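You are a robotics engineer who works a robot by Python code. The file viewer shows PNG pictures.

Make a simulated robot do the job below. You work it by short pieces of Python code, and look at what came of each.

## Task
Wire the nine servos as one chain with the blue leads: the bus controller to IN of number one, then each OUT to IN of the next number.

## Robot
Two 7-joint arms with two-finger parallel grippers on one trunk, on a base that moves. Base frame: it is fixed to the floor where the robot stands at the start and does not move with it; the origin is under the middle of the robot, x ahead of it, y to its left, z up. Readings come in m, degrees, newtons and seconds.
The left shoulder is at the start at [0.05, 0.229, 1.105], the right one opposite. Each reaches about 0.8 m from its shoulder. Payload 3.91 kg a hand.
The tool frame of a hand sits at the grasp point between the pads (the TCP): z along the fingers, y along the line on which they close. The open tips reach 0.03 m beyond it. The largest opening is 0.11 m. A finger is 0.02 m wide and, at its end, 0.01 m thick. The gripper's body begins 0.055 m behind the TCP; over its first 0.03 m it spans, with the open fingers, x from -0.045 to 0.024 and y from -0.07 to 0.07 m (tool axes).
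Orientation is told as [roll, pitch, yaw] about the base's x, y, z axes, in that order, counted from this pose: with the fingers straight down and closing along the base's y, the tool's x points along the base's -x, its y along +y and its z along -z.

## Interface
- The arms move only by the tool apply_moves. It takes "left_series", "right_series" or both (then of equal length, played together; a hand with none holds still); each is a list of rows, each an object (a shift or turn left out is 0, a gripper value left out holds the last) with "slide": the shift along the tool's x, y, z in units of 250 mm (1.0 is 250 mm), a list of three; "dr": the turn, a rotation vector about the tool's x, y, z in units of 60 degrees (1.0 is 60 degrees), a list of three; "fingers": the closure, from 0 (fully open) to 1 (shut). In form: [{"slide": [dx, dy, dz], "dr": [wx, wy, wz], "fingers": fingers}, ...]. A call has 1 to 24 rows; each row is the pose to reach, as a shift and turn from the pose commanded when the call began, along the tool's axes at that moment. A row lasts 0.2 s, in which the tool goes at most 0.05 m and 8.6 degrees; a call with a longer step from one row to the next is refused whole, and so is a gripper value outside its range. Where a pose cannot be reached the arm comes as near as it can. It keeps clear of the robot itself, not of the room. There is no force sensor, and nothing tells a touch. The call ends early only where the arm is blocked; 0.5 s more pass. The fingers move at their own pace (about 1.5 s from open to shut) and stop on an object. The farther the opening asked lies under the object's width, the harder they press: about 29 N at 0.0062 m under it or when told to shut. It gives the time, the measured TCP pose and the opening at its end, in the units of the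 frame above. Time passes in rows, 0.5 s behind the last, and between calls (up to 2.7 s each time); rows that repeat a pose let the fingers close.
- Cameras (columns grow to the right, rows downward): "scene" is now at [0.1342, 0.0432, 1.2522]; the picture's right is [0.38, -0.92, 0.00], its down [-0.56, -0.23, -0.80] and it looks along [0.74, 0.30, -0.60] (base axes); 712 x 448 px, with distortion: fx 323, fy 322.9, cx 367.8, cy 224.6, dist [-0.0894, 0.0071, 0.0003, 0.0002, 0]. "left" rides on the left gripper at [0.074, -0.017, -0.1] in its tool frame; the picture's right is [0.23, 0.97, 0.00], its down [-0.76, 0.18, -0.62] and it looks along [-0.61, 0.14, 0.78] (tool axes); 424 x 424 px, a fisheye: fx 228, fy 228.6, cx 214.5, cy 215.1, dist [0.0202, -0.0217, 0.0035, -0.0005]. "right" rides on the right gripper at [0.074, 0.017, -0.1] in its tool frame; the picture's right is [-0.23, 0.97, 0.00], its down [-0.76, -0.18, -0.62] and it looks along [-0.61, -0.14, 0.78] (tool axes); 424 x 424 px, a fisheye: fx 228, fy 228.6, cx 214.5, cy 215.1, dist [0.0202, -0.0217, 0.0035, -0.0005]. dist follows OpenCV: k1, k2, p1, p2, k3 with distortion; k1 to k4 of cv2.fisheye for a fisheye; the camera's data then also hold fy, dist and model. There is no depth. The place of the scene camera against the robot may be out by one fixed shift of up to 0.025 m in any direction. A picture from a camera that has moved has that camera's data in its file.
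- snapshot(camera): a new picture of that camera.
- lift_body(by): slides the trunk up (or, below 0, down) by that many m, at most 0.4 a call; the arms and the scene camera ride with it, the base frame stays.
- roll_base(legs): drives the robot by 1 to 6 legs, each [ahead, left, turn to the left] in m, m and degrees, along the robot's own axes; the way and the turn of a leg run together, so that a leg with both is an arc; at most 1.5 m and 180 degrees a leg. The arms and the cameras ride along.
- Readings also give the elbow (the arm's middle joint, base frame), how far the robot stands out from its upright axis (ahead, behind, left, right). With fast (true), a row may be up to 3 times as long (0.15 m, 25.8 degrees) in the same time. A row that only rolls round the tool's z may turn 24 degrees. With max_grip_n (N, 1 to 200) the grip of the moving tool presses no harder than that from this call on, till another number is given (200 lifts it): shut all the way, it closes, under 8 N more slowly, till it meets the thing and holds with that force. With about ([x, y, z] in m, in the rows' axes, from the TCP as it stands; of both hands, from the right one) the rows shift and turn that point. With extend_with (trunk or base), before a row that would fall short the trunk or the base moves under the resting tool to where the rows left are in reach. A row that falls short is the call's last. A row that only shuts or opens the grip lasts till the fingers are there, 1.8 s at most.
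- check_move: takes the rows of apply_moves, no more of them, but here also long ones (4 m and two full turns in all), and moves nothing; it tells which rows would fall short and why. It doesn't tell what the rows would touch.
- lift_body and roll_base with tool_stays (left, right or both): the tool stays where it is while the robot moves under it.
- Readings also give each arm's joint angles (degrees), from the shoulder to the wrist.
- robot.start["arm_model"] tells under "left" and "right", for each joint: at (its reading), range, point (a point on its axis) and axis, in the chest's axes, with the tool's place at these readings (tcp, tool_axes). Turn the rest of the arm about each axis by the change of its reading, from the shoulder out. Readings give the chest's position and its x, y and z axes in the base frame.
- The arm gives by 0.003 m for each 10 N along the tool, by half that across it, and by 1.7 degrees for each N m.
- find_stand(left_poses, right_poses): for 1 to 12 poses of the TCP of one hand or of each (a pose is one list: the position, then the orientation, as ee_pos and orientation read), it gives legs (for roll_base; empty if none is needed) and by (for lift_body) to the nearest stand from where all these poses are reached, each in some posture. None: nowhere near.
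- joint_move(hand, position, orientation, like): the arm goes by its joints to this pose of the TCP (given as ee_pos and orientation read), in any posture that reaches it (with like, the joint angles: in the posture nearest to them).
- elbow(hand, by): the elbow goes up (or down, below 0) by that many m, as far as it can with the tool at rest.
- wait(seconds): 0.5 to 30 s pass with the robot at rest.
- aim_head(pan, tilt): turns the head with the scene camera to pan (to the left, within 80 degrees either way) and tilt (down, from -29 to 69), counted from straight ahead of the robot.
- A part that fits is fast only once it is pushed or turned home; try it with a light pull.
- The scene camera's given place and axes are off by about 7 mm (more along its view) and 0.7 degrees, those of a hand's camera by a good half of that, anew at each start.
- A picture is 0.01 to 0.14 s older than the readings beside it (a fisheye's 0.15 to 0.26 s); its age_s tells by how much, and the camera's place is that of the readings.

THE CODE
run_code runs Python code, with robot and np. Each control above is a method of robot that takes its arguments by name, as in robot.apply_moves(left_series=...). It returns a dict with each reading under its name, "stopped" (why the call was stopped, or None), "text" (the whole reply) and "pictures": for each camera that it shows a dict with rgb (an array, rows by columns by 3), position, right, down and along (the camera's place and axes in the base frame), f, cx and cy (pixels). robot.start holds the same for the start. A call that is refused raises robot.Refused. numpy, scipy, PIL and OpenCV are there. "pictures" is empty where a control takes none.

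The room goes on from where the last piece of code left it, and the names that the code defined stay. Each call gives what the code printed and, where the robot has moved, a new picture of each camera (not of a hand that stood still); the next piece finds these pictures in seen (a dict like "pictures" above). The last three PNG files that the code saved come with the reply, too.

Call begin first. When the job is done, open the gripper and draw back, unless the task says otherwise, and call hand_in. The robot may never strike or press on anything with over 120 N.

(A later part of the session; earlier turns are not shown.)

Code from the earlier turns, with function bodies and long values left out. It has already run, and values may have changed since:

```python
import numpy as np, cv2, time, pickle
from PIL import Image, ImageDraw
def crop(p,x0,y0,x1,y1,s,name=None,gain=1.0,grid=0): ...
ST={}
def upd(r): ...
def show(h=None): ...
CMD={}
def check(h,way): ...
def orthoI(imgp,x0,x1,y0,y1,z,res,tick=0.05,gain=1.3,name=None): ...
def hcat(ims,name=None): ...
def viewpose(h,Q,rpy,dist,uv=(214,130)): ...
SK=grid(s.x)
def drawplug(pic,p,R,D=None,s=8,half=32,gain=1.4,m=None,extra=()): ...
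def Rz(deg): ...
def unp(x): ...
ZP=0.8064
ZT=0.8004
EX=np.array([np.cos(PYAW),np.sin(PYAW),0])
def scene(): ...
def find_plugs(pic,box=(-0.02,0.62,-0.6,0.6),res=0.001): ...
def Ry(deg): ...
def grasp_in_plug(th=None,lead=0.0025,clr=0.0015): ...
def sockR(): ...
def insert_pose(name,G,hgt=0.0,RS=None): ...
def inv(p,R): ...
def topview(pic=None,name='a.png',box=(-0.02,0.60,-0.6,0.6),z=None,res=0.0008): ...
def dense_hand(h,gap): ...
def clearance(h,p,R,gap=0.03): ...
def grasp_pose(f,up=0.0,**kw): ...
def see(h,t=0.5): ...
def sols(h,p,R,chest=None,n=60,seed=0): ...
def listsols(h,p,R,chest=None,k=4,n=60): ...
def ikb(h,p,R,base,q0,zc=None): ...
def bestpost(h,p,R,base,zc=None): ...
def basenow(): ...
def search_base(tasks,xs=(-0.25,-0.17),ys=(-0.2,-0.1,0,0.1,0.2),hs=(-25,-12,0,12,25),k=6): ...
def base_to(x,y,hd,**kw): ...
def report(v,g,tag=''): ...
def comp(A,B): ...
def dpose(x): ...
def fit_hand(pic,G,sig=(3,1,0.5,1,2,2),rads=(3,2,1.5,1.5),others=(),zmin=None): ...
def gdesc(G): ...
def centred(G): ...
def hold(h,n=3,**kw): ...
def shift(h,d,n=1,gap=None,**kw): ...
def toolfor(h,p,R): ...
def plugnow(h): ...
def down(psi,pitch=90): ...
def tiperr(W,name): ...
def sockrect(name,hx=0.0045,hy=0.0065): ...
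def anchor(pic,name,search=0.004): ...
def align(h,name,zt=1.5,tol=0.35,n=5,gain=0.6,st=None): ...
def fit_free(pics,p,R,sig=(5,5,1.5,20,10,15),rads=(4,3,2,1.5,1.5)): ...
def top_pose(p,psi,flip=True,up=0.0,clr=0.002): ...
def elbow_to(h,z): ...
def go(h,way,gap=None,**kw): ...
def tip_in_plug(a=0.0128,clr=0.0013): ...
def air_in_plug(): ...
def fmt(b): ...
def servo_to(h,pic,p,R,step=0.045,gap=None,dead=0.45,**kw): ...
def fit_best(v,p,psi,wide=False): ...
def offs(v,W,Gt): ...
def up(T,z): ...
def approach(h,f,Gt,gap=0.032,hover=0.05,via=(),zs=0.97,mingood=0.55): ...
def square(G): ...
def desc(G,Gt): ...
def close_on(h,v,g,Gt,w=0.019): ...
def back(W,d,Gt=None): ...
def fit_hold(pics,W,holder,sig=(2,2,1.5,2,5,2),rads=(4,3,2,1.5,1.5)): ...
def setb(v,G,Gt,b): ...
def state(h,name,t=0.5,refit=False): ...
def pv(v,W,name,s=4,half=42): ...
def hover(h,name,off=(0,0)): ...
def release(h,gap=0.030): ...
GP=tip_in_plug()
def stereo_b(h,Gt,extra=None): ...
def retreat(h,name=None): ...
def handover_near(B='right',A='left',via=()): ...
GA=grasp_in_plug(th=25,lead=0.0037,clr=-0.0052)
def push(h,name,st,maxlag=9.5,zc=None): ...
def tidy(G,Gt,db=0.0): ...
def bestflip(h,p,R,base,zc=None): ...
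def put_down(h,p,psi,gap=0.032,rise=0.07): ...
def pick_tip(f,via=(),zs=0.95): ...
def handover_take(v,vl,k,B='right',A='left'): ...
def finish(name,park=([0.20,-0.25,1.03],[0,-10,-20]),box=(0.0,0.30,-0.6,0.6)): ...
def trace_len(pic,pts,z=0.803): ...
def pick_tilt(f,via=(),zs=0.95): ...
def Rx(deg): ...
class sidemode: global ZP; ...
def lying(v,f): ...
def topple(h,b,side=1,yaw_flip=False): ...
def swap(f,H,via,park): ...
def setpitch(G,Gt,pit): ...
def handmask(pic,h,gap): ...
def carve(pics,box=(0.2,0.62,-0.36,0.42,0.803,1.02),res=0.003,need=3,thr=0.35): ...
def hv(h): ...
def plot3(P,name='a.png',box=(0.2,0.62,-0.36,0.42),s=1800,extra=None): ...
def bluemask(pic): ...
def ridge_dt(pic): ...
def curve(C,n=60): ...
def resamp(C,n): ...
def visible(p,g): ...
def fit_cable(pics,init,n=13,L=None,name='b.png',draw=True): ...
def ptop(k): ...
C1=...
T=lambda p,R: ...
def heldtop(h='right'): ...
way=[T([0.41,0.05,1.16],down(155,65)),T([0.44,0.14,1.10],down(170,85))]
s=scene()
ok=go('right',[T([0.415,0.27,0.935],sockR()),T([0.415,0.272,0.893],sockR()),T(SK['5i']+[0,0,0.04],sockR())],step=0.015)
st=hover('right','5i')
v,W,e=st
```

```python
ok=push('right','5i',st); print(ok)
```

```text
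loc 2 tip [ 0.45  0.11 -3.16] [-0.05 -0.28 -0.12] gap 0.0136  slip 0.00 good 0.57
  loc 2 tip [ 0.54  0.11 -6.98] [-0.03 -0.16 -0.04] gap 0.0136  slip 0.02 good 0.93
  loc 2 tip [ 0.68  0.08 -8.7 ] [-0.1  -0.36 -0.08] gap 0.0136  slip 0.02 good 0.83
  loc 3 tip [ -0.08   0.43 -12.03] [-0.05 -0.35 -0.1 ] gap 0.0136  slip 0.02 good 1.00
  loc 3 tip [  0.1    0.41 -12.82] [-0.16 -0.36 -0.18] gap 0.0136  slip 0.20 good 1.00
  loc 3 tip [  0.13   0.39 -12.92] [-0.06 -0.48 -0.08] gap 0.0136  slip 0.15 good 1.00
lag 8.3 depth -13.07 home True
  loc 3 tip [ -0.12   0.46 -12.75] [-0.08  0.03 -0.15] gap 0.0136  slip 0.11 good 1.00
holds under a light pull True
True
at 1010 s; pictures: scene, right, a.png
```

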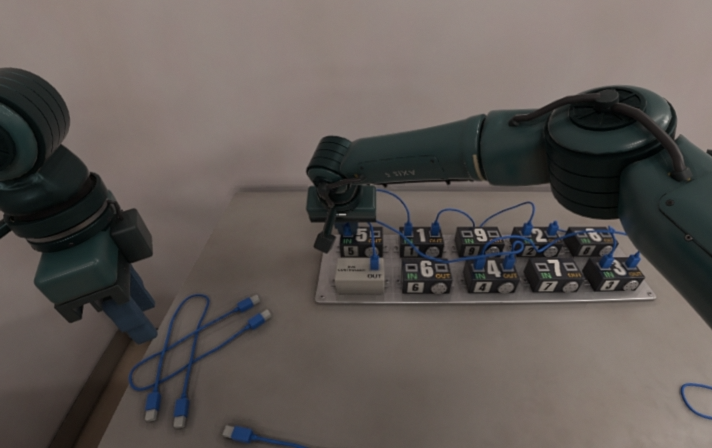

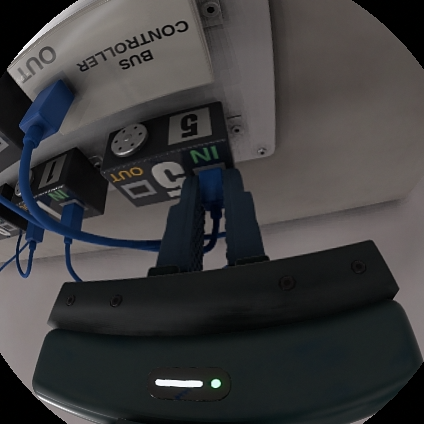

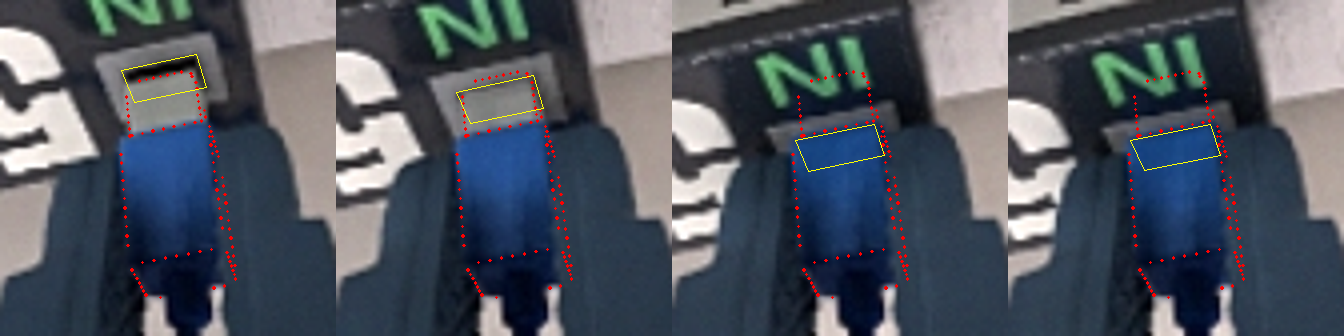

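```python
v=retreat('right'); I=crop(v,110,90,320,280,3,gain=1.8)
shift('right',-EX*0.04+[0,0,0.05],3); V=[hv('right')]
if go('right',[([0.26,0.10,1.03],[0,-10,10])]): V.append(hv('right'))
if go('right',[([0.22,-0.03,1.03],[0,-10,-10])]): V.append(hv('right'))
s=scene(); V.append(s)
if go('left',[([0.33,0.36,1.05],[0,15,-50])]): V.append(hv('left'))
print([v['loc'] for v in V])
C1=fit_cable(V,C1,L=0.385,name='c.png')
C5=fit_cable(V,[ptop('4o'),(0.338,-0.025,0.90),(0.322,-0.03,0.905),(0.32,0.0,0.90),(0.33,0.06,0.89),(0.36,0.12,0.90),(0.40,0.18,0.915),(0.42,0.24,0.912),ptop('5i')],n=17,L=0.39)
hcat([I,crop(s,300,150,620,330,3,gain=1.4)],'a.png'); show()
```

```text
[18, 27, 28, 39, 2]
len 0.386
[[0.34, 0.214, 0.88], [0.357, 0.217, 0.903], [0.397, 0.222, 0.898], [0.424, 0.241, 0.895], [0.446, 0.261, 0.882], [0.473, 0.276, 0.874], [0.502, 0.275, 0.875], [0.507, 0.252, 0.891], [0.495, 0.225, 0.902], [0.478, 0.201, 0.913], [0.46, 0.176, 0.914], [0.437, 0.156, 0.906], [0.427, 0.149, 0.88]]
len 0.389
[[0.336, -0.018, 0.88], [0.35, -0.027, 0.895], [0.33, -0.027, 0.899], [0.323, -0.007, 0.895], [0.321, 0.018, 0.895], [0.322, 0.045, 0.887], [0.323, 0.073, 0.881], [0.328, 0.098, 0.871], [0.341, 0.125, 0.87], [0.355, 0.144, 0.873], [0.374, 0.161, 0.883], [0.389, 0.181, 0.89], [0.402, 0.202, 0.892], [0.41, 0.224, 0.898], [0.423, 0.24, 0.894], [0.429, 0.257, 0.895], [0.429, 0.265, 0.88]]
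left p [0.3304 0.3611 1.0492] rpy [ -0.2  14.7 -50.1] gap 0.0315 q [ 107.6   20.2 -101.4   71.6  107.2 -105.2   -0.7] elb [0.15 0.54 1.22]
right p [ 0.2201 -0.0299  1.032 ] rpy [ -0.3 -10.  -10. ] gap 0.0296 q [ 125.7   60.5 -114.8  122.9  -81.5   83.4 -110.7] elb [ 0.01 -0.27  1.23]
at 1021 s; pictures: scene, right, left, c.png, a.png
```

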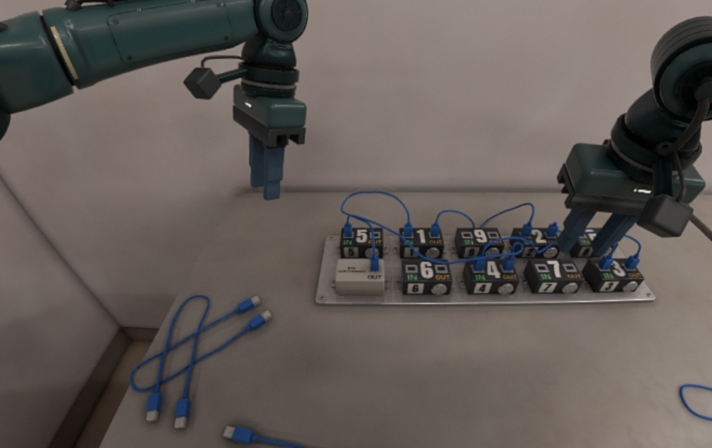

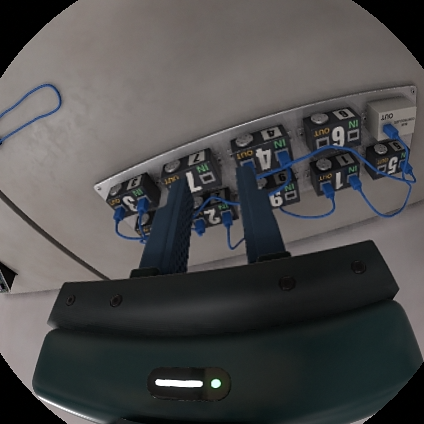

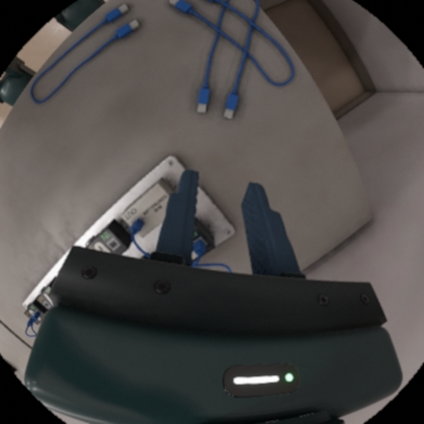

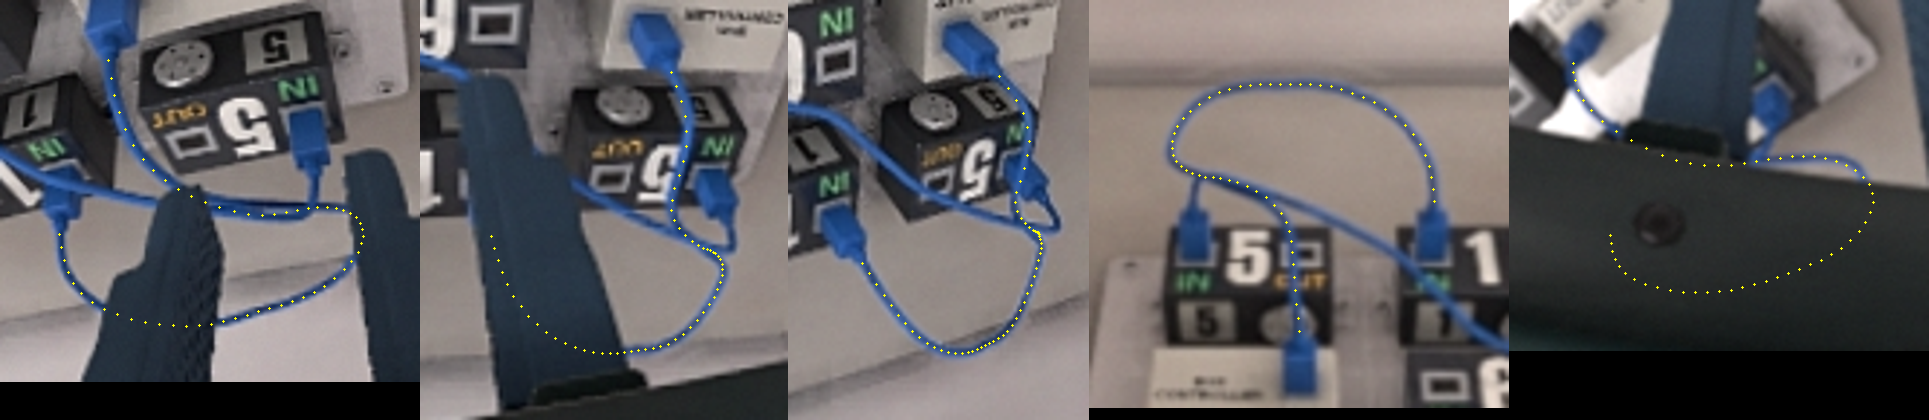

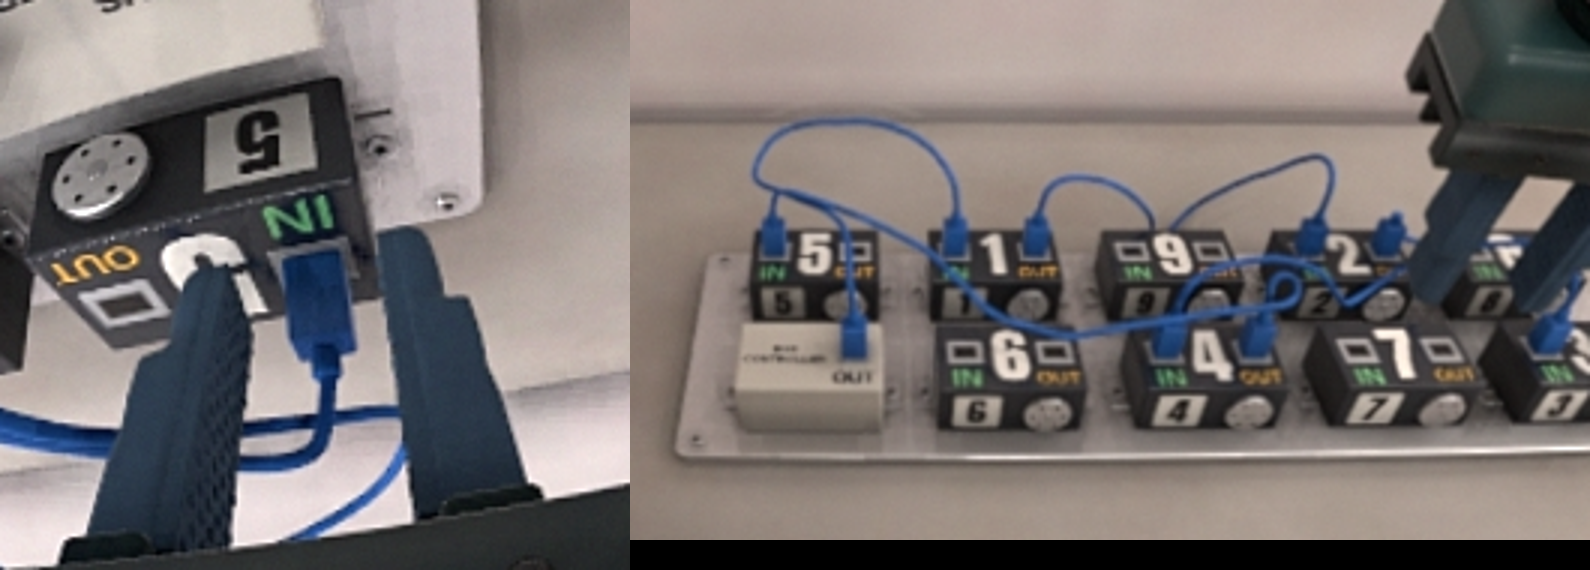

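```python
ims=[]
for rp,Q in (([0,0,-60],[0.19,0.52,ZP]),([0,0,-140],[0.19,0.52,ZP])):
    p,R=viewpose('left',Q,rp,0.165,uv=(215,125)); print(p)
    if go('left',[(p+[0,0,0.1],R),(p,R)],gap=0.09):
        v=see('left'); ims.append(orthoI(v,0.08,0.33,0.39,0.61,ZT+0.004,0.0003,gain=1.6))
hcat(ims,'a.png'); shift('left',[0,0,0.12]); show()
```

```text
[0.2102 0.4974 0.865 ]
[0.1712 0.4962 0.865 ]
left p [0.1681 0.4926 0.9872] rpy [   0.    0. -140.] gap 0.0899 q [ 109.8   69.4 -102.9  127.2   98.9  -90.4  -83.4] elb [-0.01  0.73  1.17]
right p [ 0.2203 -0.0299  1.0322] rpy [ -0.3 -10.1 -10. ] gap 0.0296 q [ 126.2   60.4 -114.5  122.6  -80.9   83.9 -110.9] elb [ 0.01 -0.27  1.23]
at 1029 s; pictures: scene, left, a.png
```

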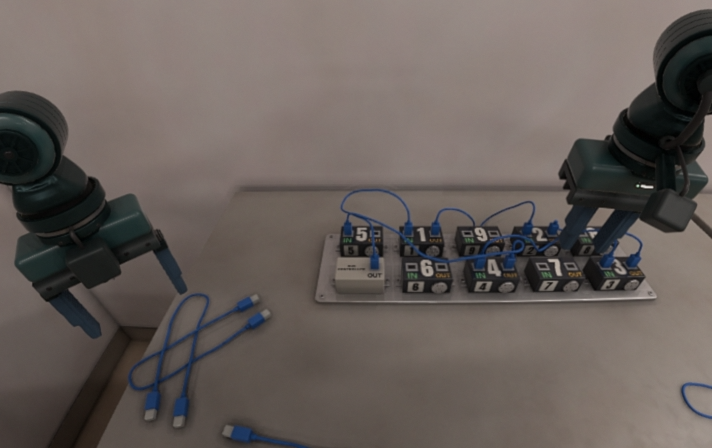

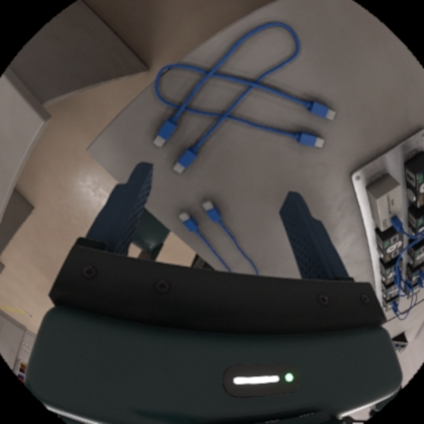

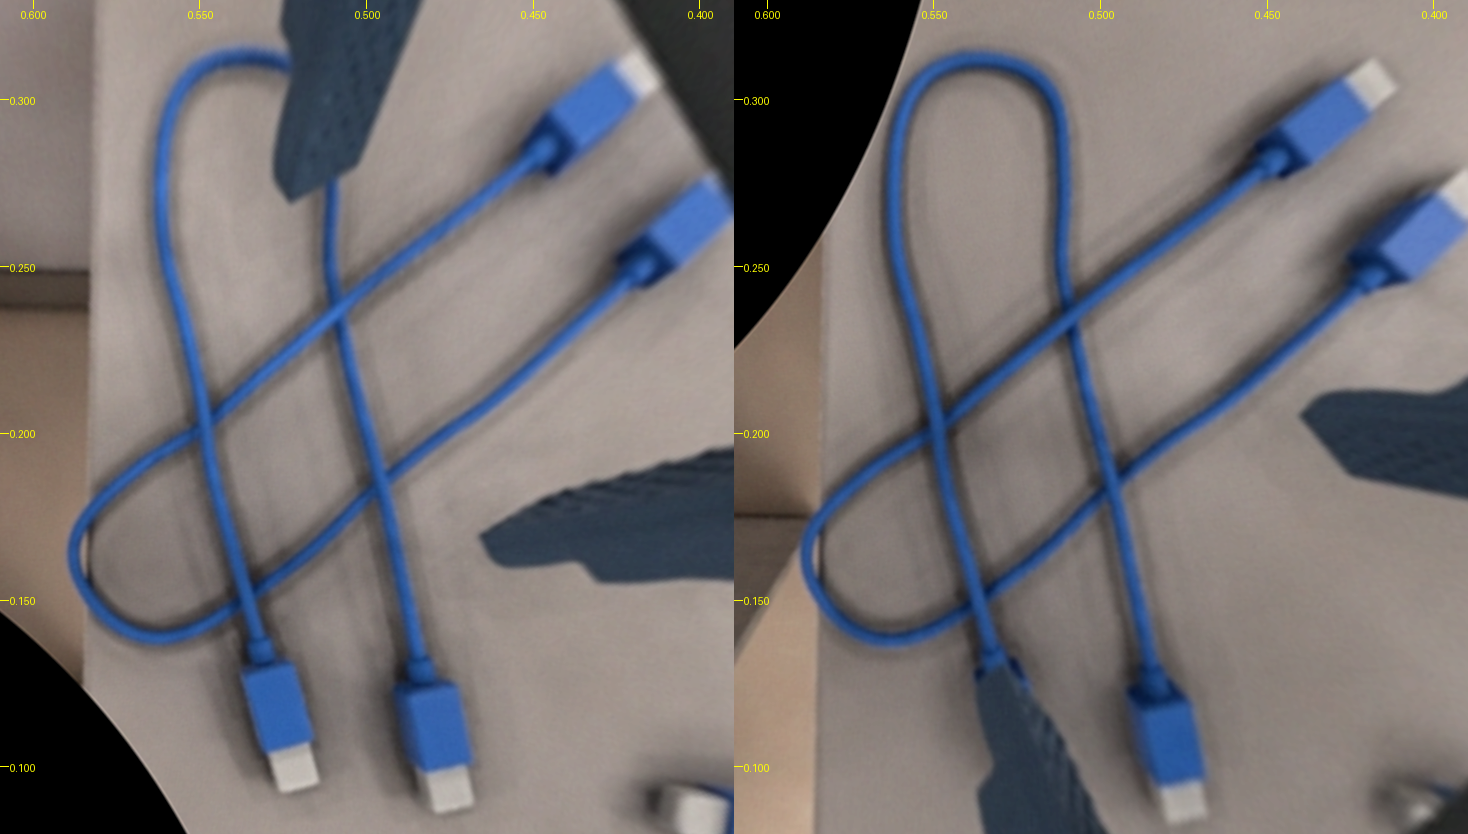

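```python
go('left',[([0.16,0.44,1.02],[0,0,-90])],gap=0.032)
s=scene(); F=find_plugs(s,box=(0.0,0.3,0.3,0.46))
for f in F: print(f['p'],round(f['psi'],1),round(f['good'],2))
f=min(F,key=lambda f:np.linalg.norm(f['p'][:2]-[0.087,0.40]))
for b in ([-0.18,0.22,0],[-0.22,0.22,0],[-0.25,0.22,0],[-0.22,0.18,0]):
    b=np.array(b,float); W=(np.array([0.19,0.19,0.90]),down(122,25))
    print(b,fmt(bestflip('left',*comp((f['p'],Rz(f['psi'])),GP),b,1.13)),fmt(bestflip('left',*comp(W,GP),b,1.13))[0],fmt(bestpost('right',*comp(W,GA),b,1.13))[0],[fmt(bestpost('right',*comp((SK['6i']+[0,0,dz],sockR()),GA),b,1.13))[0] for dz in (0,0.08)])
print(ST['chest'][2])
```

```text
[0.2979 0.431  0.8064] 306.9 0.92
[0.2657 0.4038 0.8064] 313.2 0.99
[0.087  0.3996 0.8064] 81.9 0.8
[-0.18  0.22  0.  ] (4, [77, 58, -104, 140, 66, -79, -14]) 20 39 [38, 32]
[-0.22  0.22  0.  ] (12, [90, 54, -116, 132, 72, -71, -17]) 27 35 [41, 35]
[-0.25  0.22  0.  ] (18, [90, 52, -113, 126, 75, -71, -22]) 33 33 [44, 36]
[-0.22  0.18  0.  ] (11, [78, 65, -102, 133, 70, -77, -27]) 23 37 [40, 34]
1.1334
at 1031 s; pictures: scene, left
```

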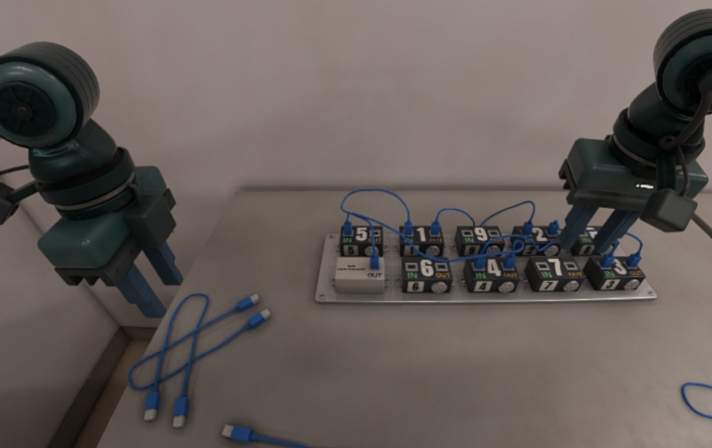

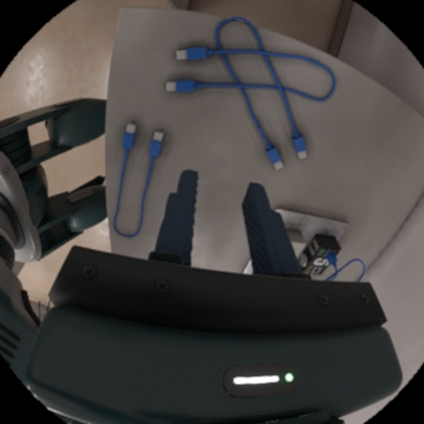

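```python
base_to(-0.25,0.22,0)
s=scene(); F=find_plugs(s,box=(0.0,0.3,0.3,0.46)); f=min(F,key=lambda f:np.linalg.norm(f['p'][:2]-[0.087,0.40])); print(f['p'],f['psi'])
print(swap(f,[([0.19,0.38,0.88],down(85,10)),([0.20,0.30,0.90],down(100,20)),([0.195,0.195,0.90],down(122,25))],(),([0.12,0.46,1.03],[0,0,-60])))
show()
```

```text
base [-0.2499  0.2194  0.3616] 1.1343
[0.0866 0.3993 0.8064] 81.30159321434014
posture (18, [71, 54, -93, 126, 70, -82, -26])
hover 0 [0.0864 0.3988 0.8064] 81.8 0.64
 at 0.014 0 [0.0863 0.3983 0.8064] 81.4 0.62 [ 0.9 -1.3 13.8  0.3  0.1  0.4]
 at 0.0 0 [0.0865 0.3994 0.8064] 81.7 0.76 [-0.2  1.1 -0.4 -0.2  0.  -0.4]
 again 0.71 [ 0.  -0.  -0.3 -0.2  0.  -0.3]
closed gap 0.0109 in hand [ 0.17 -0.33  0.33 -0.04 -0.34 -0.51] 0.79
 hand-over [ 0.28  0.39 -0.23 -0.    1.07  0.54] 1.0 [-22.2  -0.9  42.8  -0.2  -0.9  -0.8]
 hand-over [ 0.34  0.77 -0.16  0.39  0.7   1.41] 0.98 [-10.8  -0.3  19.   -0.4   0.3  -0.9]
 hand-over [ 0.8   0.91 -0.93  1.62  0.37  1.66] 0.81 [ 0.8 -0.  -0.3 -1.4  0.2 -0.1]
 hand-over [ 0.96  1.08 -0.91  1.99  0.23  1.67] 0.81 [-0.2 -0.   1.1 -1.7  0.4 -0.1]
prior [ 0.26  0.   -0.89  0.   -0.38  0.  ]
mono [ 0.37  0.12 -0.88  0.05 -0.44  0.18] 0.42
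with left [-0.67 -0.22  0.62  0.01 -1.97 -0.32] 0.41
set [-0.6  -0.19  0.37  0.02 -0.69  0.02] 0.44
True
left p [0.1201 0.4614 1.0284] rpy [ -0.5   0.  -60.3] gap 0.0315 q [ 114.9   60.5 -101.5  121.1  106.1  -92.6   -0.8] elb [-0.05  0.71  1.2 ]
right p [0.2093 0.1725 0.9239] rpy [ -1.2  39.5 -57.6] gap 0.0136 q [  95.1   29.1 -109.3   82.1  -41.7   66.7  -85.6] elb [ 0.09 -0.14  1.15]
at 1062 s; pictures: scene, right, left, a.png
```

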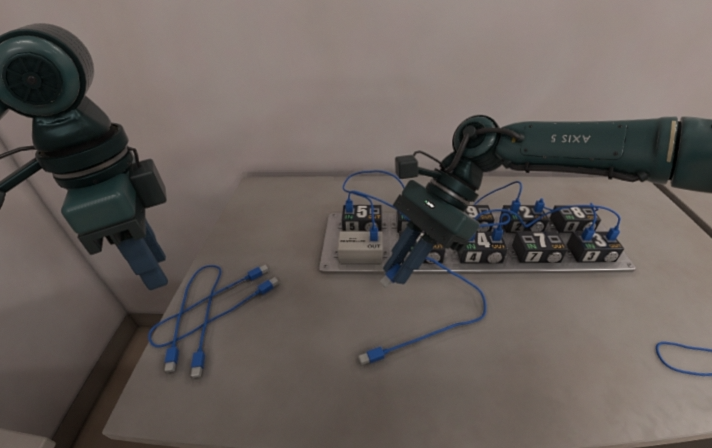

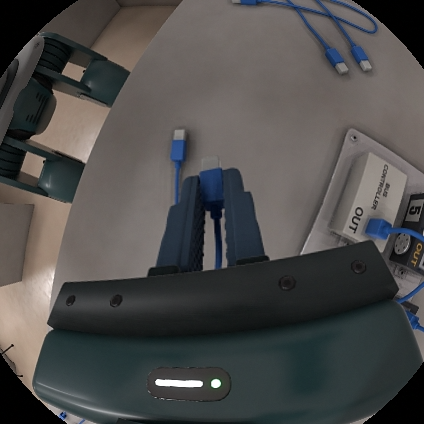

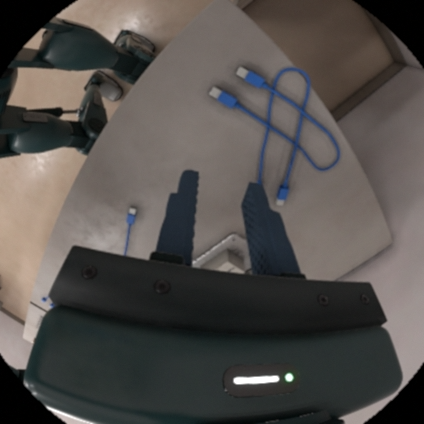

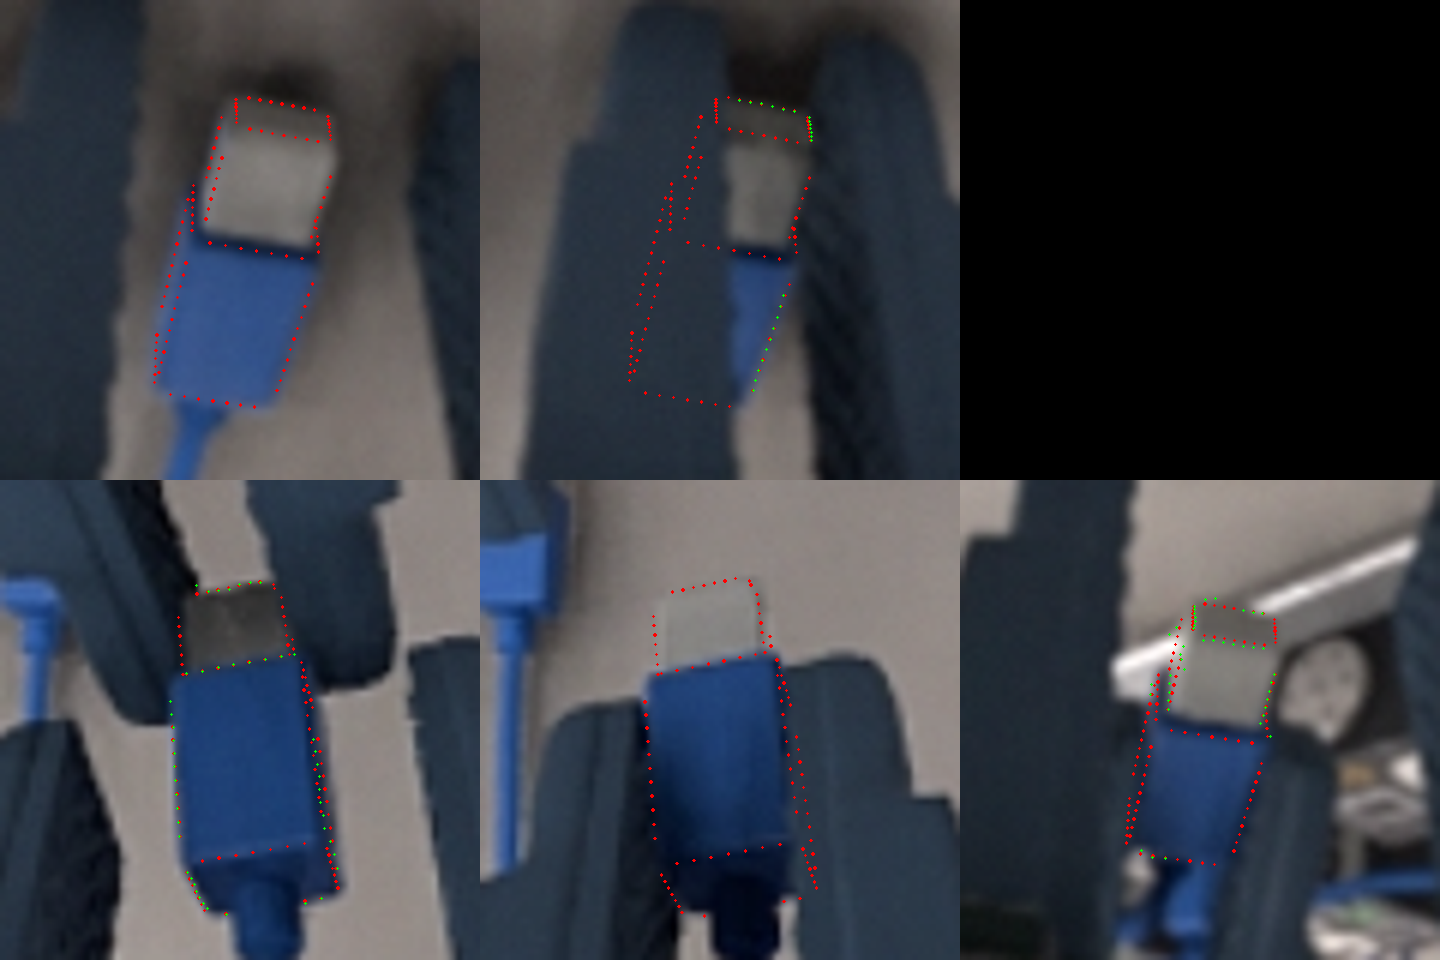

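```python
ok=go('right',[T([0.21,0.18,0.91],down(140,65)),T([0.25,0.16,0.90],down(179)),T(SK['6i']-EX*0.035+[0,0,0.032],sockR())],step=0.03) and go('right',[T(SK['6i']+[0,0,0.03],sockR())],step=0.012)
print(ok); v,W,e=state('right','6i',refit=True); hcat([pv(v,W,'6i'),crop(v,90,50,330,290,3,gain=1.4)],'a.png'); show()
```

```text
True
  loc 17 tip [-0.36  0.75 16.49] [-0.05 -0.23 -0.12] gap 0.0136  slip -0.02 good 0.66
left p [0.1202 0.4615 1.0285] rpy [ -0.4   0.2 -60.2] gap 0.0315 q [ 114.9   60.4 -101.6  121.2  106.1  -92.7   -0.6] elb [-0.05  0.71  1.2 ]
right p [0.3279 0.151  0.9092] rpy [ -0.  -25.9  -1.3] gap 0.0136 q [ 107.7   14.7 -125.6   85.6  -96.8   52.8 -102.7] elb [ 0.1  -0.07  1.22]
at 1068 s; pictures: scene, right, a.png
```

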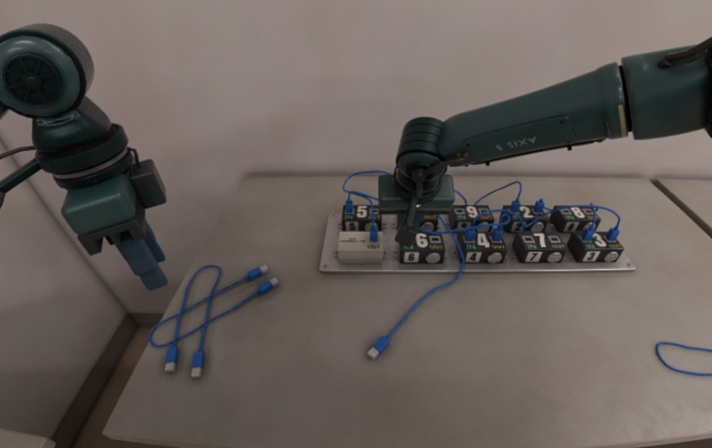

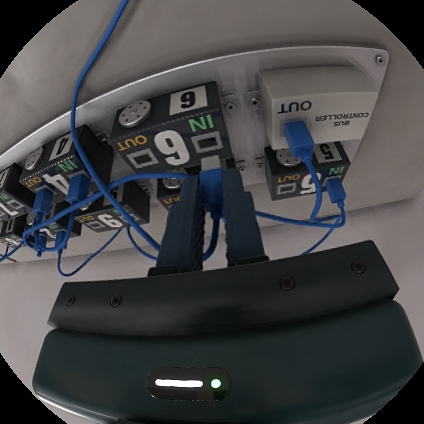

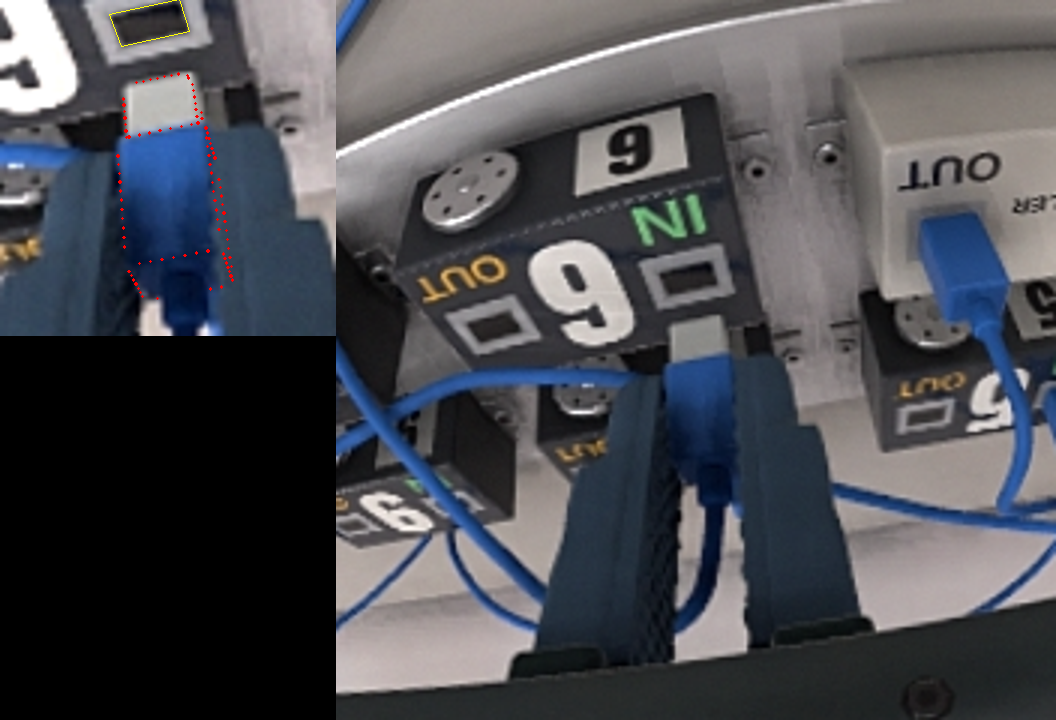

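```python
finish('6i',park=([0.17,-0.03,1.03],[0,-10,-10]),box=(0.0,0.3,-0.1,0.38))
show()
```

```text
loc 16 tip [ 0.87 -0.73 12.52] [-0.04 -0.22 -0.13] gap 0.0136  slip -0.00 good 0.62
  loc 12 tip [-0.08 -0.46  1.87] [-0.07 -0.24 -0.13] gap 0.0136  slip 0.00 good 0.62
  loc 12 tip [-0.07 -0.48 -2.81] [-0.09 -0.35 -0.16] gap 0.0136  slip -0.04 good 0.55
  loc 11 tip [ 0.   -0.47 -6.32] [-0.07 -0.41 -0.23] gap 0.0136  slip -0.05 good 0.53
  loc 10 tip [ 0.03 -0.36 -7.43] [-0.12 -0.34 -0.24] gap 0.0136  slip -0.04 good 0.50
  loc 9 tip [ 0.03 -0.18 -8.41] [-0.14 -0.46 -0.23] gap 0.0136  slip -0.01 good 0.83
  loc 9 tip [  0.01  -0.09 -11.58] [-0.09 -0.63 -0.21] gap 0.0136  slip -0.02 good 0.88
  loc 9 tip [  0.13  -0.07 -12.84] [-0.15 -0.71 -0.25] gap 0.0136  slip 0.00 good 0.00
  loc 9 tip [  0.12  -0.05 -12.85] [-0.17 -0.76 -0.27] gap 0.0136  slip 0.00 good 0.00
lag 9.4 depth -12.85 home True
  loc 10 tip [ -0.05  -0.06 -12.7 ] [-0.05  0.11 -0.14] gap 0.0136  slip 0.00 good 0.00
holds under a light pull True
6i seated True
[0.1394 0.2108 0.8064] 142.5 0.7
left p [0.1205 0.4611 1.0281] rpy [ -0.4   0.2 -60.1] gap 0.0315 q [ 114.8   60.5 -101.6  121.2  105.9  -92.6   -0.6] elb [-0.05  0.71  1.2 ]
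right p [ 0.1698 -0.0299  1.0315] rpy [  0.2 -10.2  -9.8] gap 0.0298 q [ 132.8   56.1 -124.3  118.7  -78.2   77.7 -114.1] elb [-0.05 -0.25  1.25]
at 1089 s; pictures: scene, right, a.png, b.png
```

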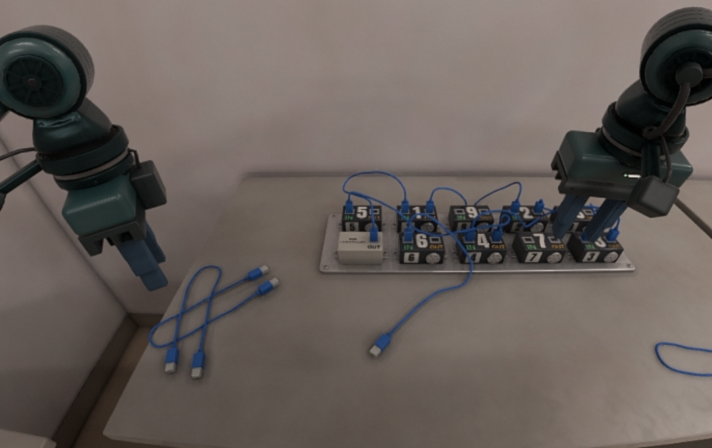

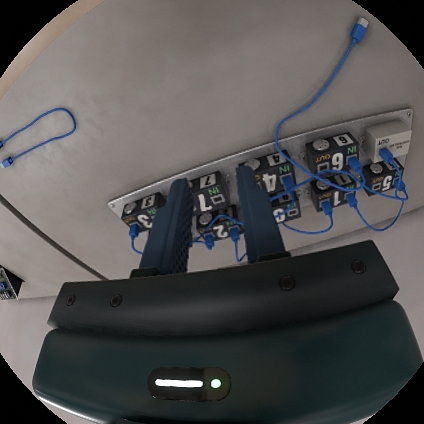

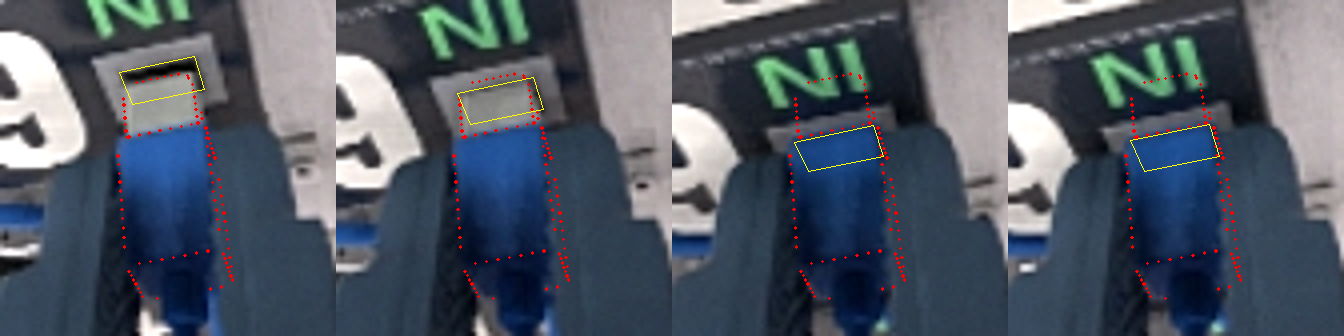

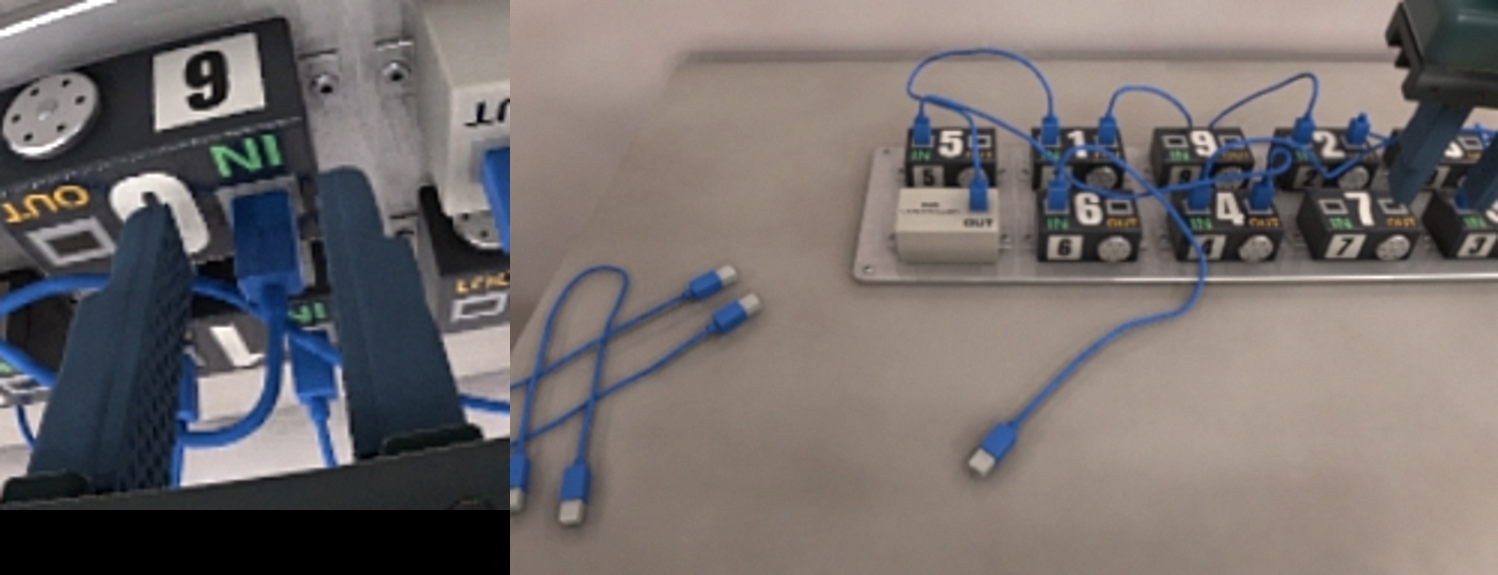

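```python
s=scene(); f=find_plugs(s,box=(0.05,0.28,0.1,0.33))[0]; print(f['p'],f['psi'])
Tp=comp((f['p'],Rz(f['psi'])),GP)
if go('left',[(np.r_[Tp[0][:2],0.98],Tp[1]),up(Tp,0.05)],gap=0.032):
    v=see('left'); a,b=lying(v,f)
    if a['good']>b['good']+0.1 and a['good']>0.55:
        print(swap(a,[([0.19,0.195,0.90],down(122,25))],(),([0.12,0.46,1.03],[0,0,-60])))
show()
```

```text
[0.1393 0.2109 0.8064] 142.24143639397883
flat [0.1391 0.2105 0.8064] 141.3 0.71 | side [0.1368 0.21   0.8077] 142.6 0.41
posture (37, [84, 14, -104, 101, 81, -76, 50])
hover 0 [0.1388 0.2104 0.8064] 141.1 0.65
 at 0.014 0 [0.1391 0.2098 0.8064] 141.4 0.62 [ 0.6 -0.6 15.2  0.1  0.3 -0.2]
 at 0.0 0 [0.1394 0.21   0.8064] 141.1 0.71 [-0.5 -1.3  0.4  0.1  0.3  0.2]
 again 0.7 [ 0.4 -0.7  0.6  0.   0.4  0.3]
closed gap 0.0107 in hand [-0.34 -0.19 -0.61 -0.02 -0.5  -0.15] 0.66
 hand-over [1.42 0.83 0.1  0.2  0.49 0.25] 0.98 [-26.3  -2.5  46.5  -0.3  -0.3  -0.3]
 hand-over [ 1.16  0.39  0.24 -0.17  0.63  0.08] 1.0 [-8.1  1.2 16.1  0.4 -0.1  0. ]
 hand-over [ 1.71  1.13 -0.19  2.05  0.28  0.9 ] 0.83 [-0.9  0.6  1.7 -1.8  0.3 -0.8]
 hand-over [ 1.74  1.08 -0.32  1.71  0.53  1.09] 0.91 [-0.4 -0.4  0.  -1.5  0.1 -1. ]
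prior [ 0.36  0.    0.03  0.   -0.08  0.  ]
mono [ 0.4   0.07  0.15  0.03 -0.08  0.04] 0.47
with left [-1.19  0.44  2.39 -0.   -2.16  0.03] 0.46
set [-0.56  0.4   1.41 -0.03 -0.49  0.  ] 0.4857142857142857
True
left p [0.1216 0.4604 1.0338] rpy [ -0.4   0.  -59.9] gap 0.0318 q [ 120.8   59.3 -108.2  120.7  108.   -89.8   -1.4] elb [-0.05  0.71  1.22]
right p [0.2014 0.1747 0.9219] rpy [ -0.1  39.1 -58. ] gap 0.0138 q [  99.5   28.7 -116.2   85.3  -37.    61.1  -87.3] elb [ 0.08 -0.14  1.17]
at 1122 s; pictures: scene, right, left, c.png, a.png
```

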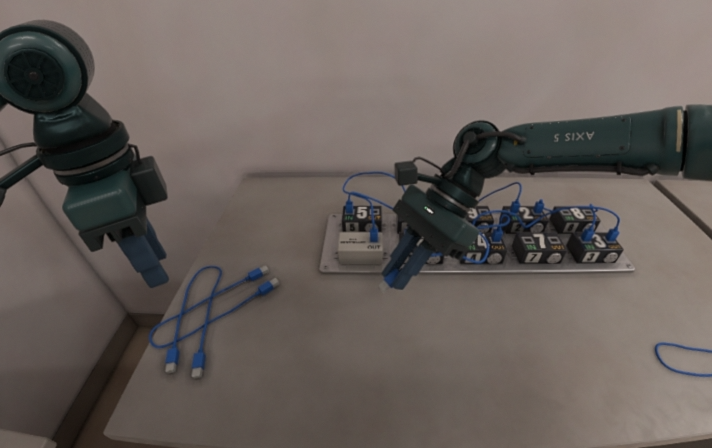

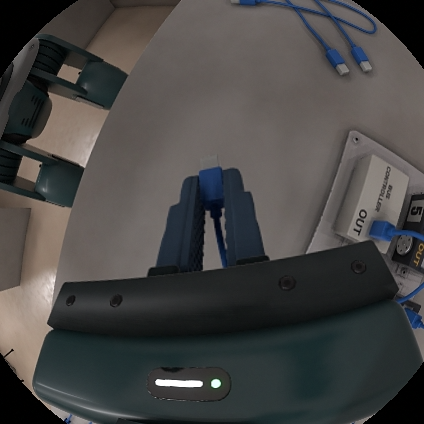

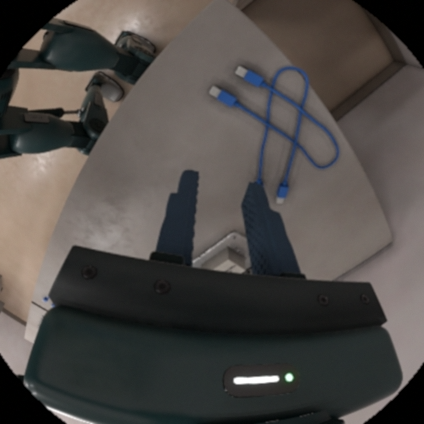

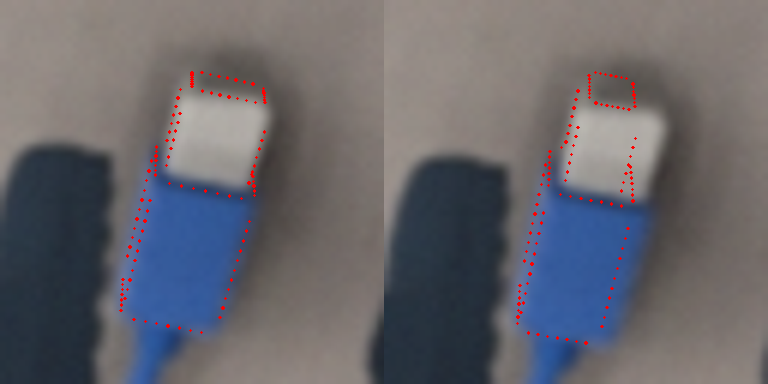

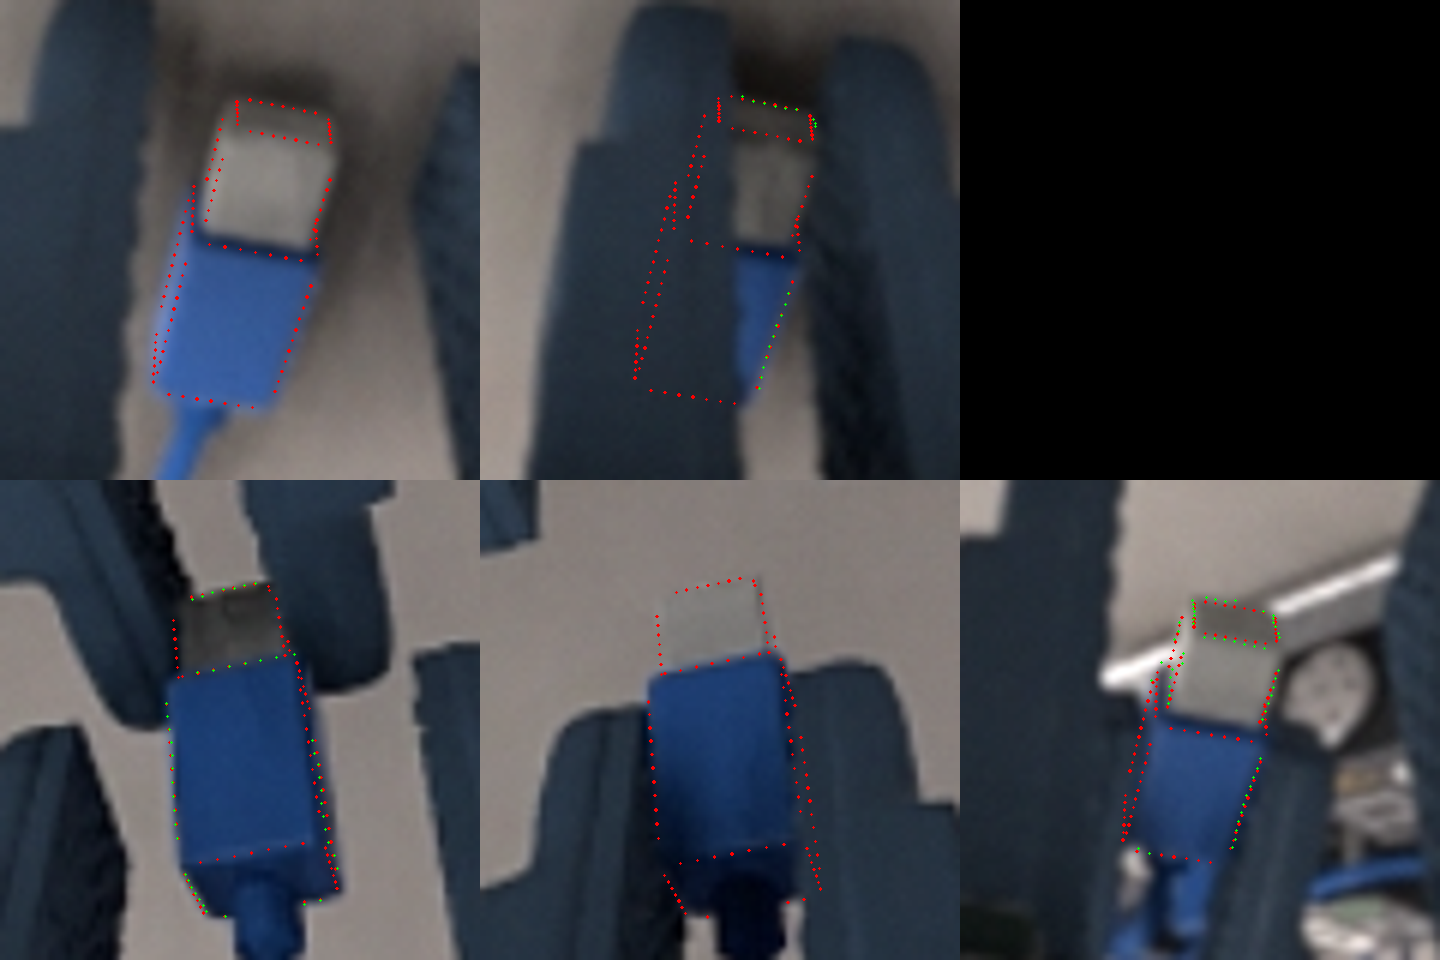

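```python
ok=go('right',[T([0.19,0.18,1.0],down(130,35)),T([0.22,0.14,1.11],down(145,55))],step=0.03)
if ok:
    base_to(-0.165,0.235,0)
    way=[T([0.38,0.14,1.16],down(160,70))]; print(check('right',way)); ok=go('right',way,step=0.03)
s=scene(); show(); print(ST['chest'][2]); crop(s,280,0,620,330,2.6,'a.png',gain=1.4)
```

```text
base [-0.1638  0.2338  0.4561] 1.1319
every row is in reach
left p [0.2086 0.4747 1.0336] rpy [ -0.2   0.1 -59.9] gap 0.0318 q [ 122.7   58.9 -110.   120.7  108.6  -89.2   -1.6] elb [0.04 0.72 1.22]
right p [0.3816 0.1376 1.1934] rpy [ -0.1  -5.6 -20.1] gap 0.0138 q [ 128.    11.8 -111.5   56.8  -57.6   98.1 -118.9] elb [ 0.13 -0.04  1.32]
1.1319
at 1128 s; pictures: scene, right, left, a.png
```

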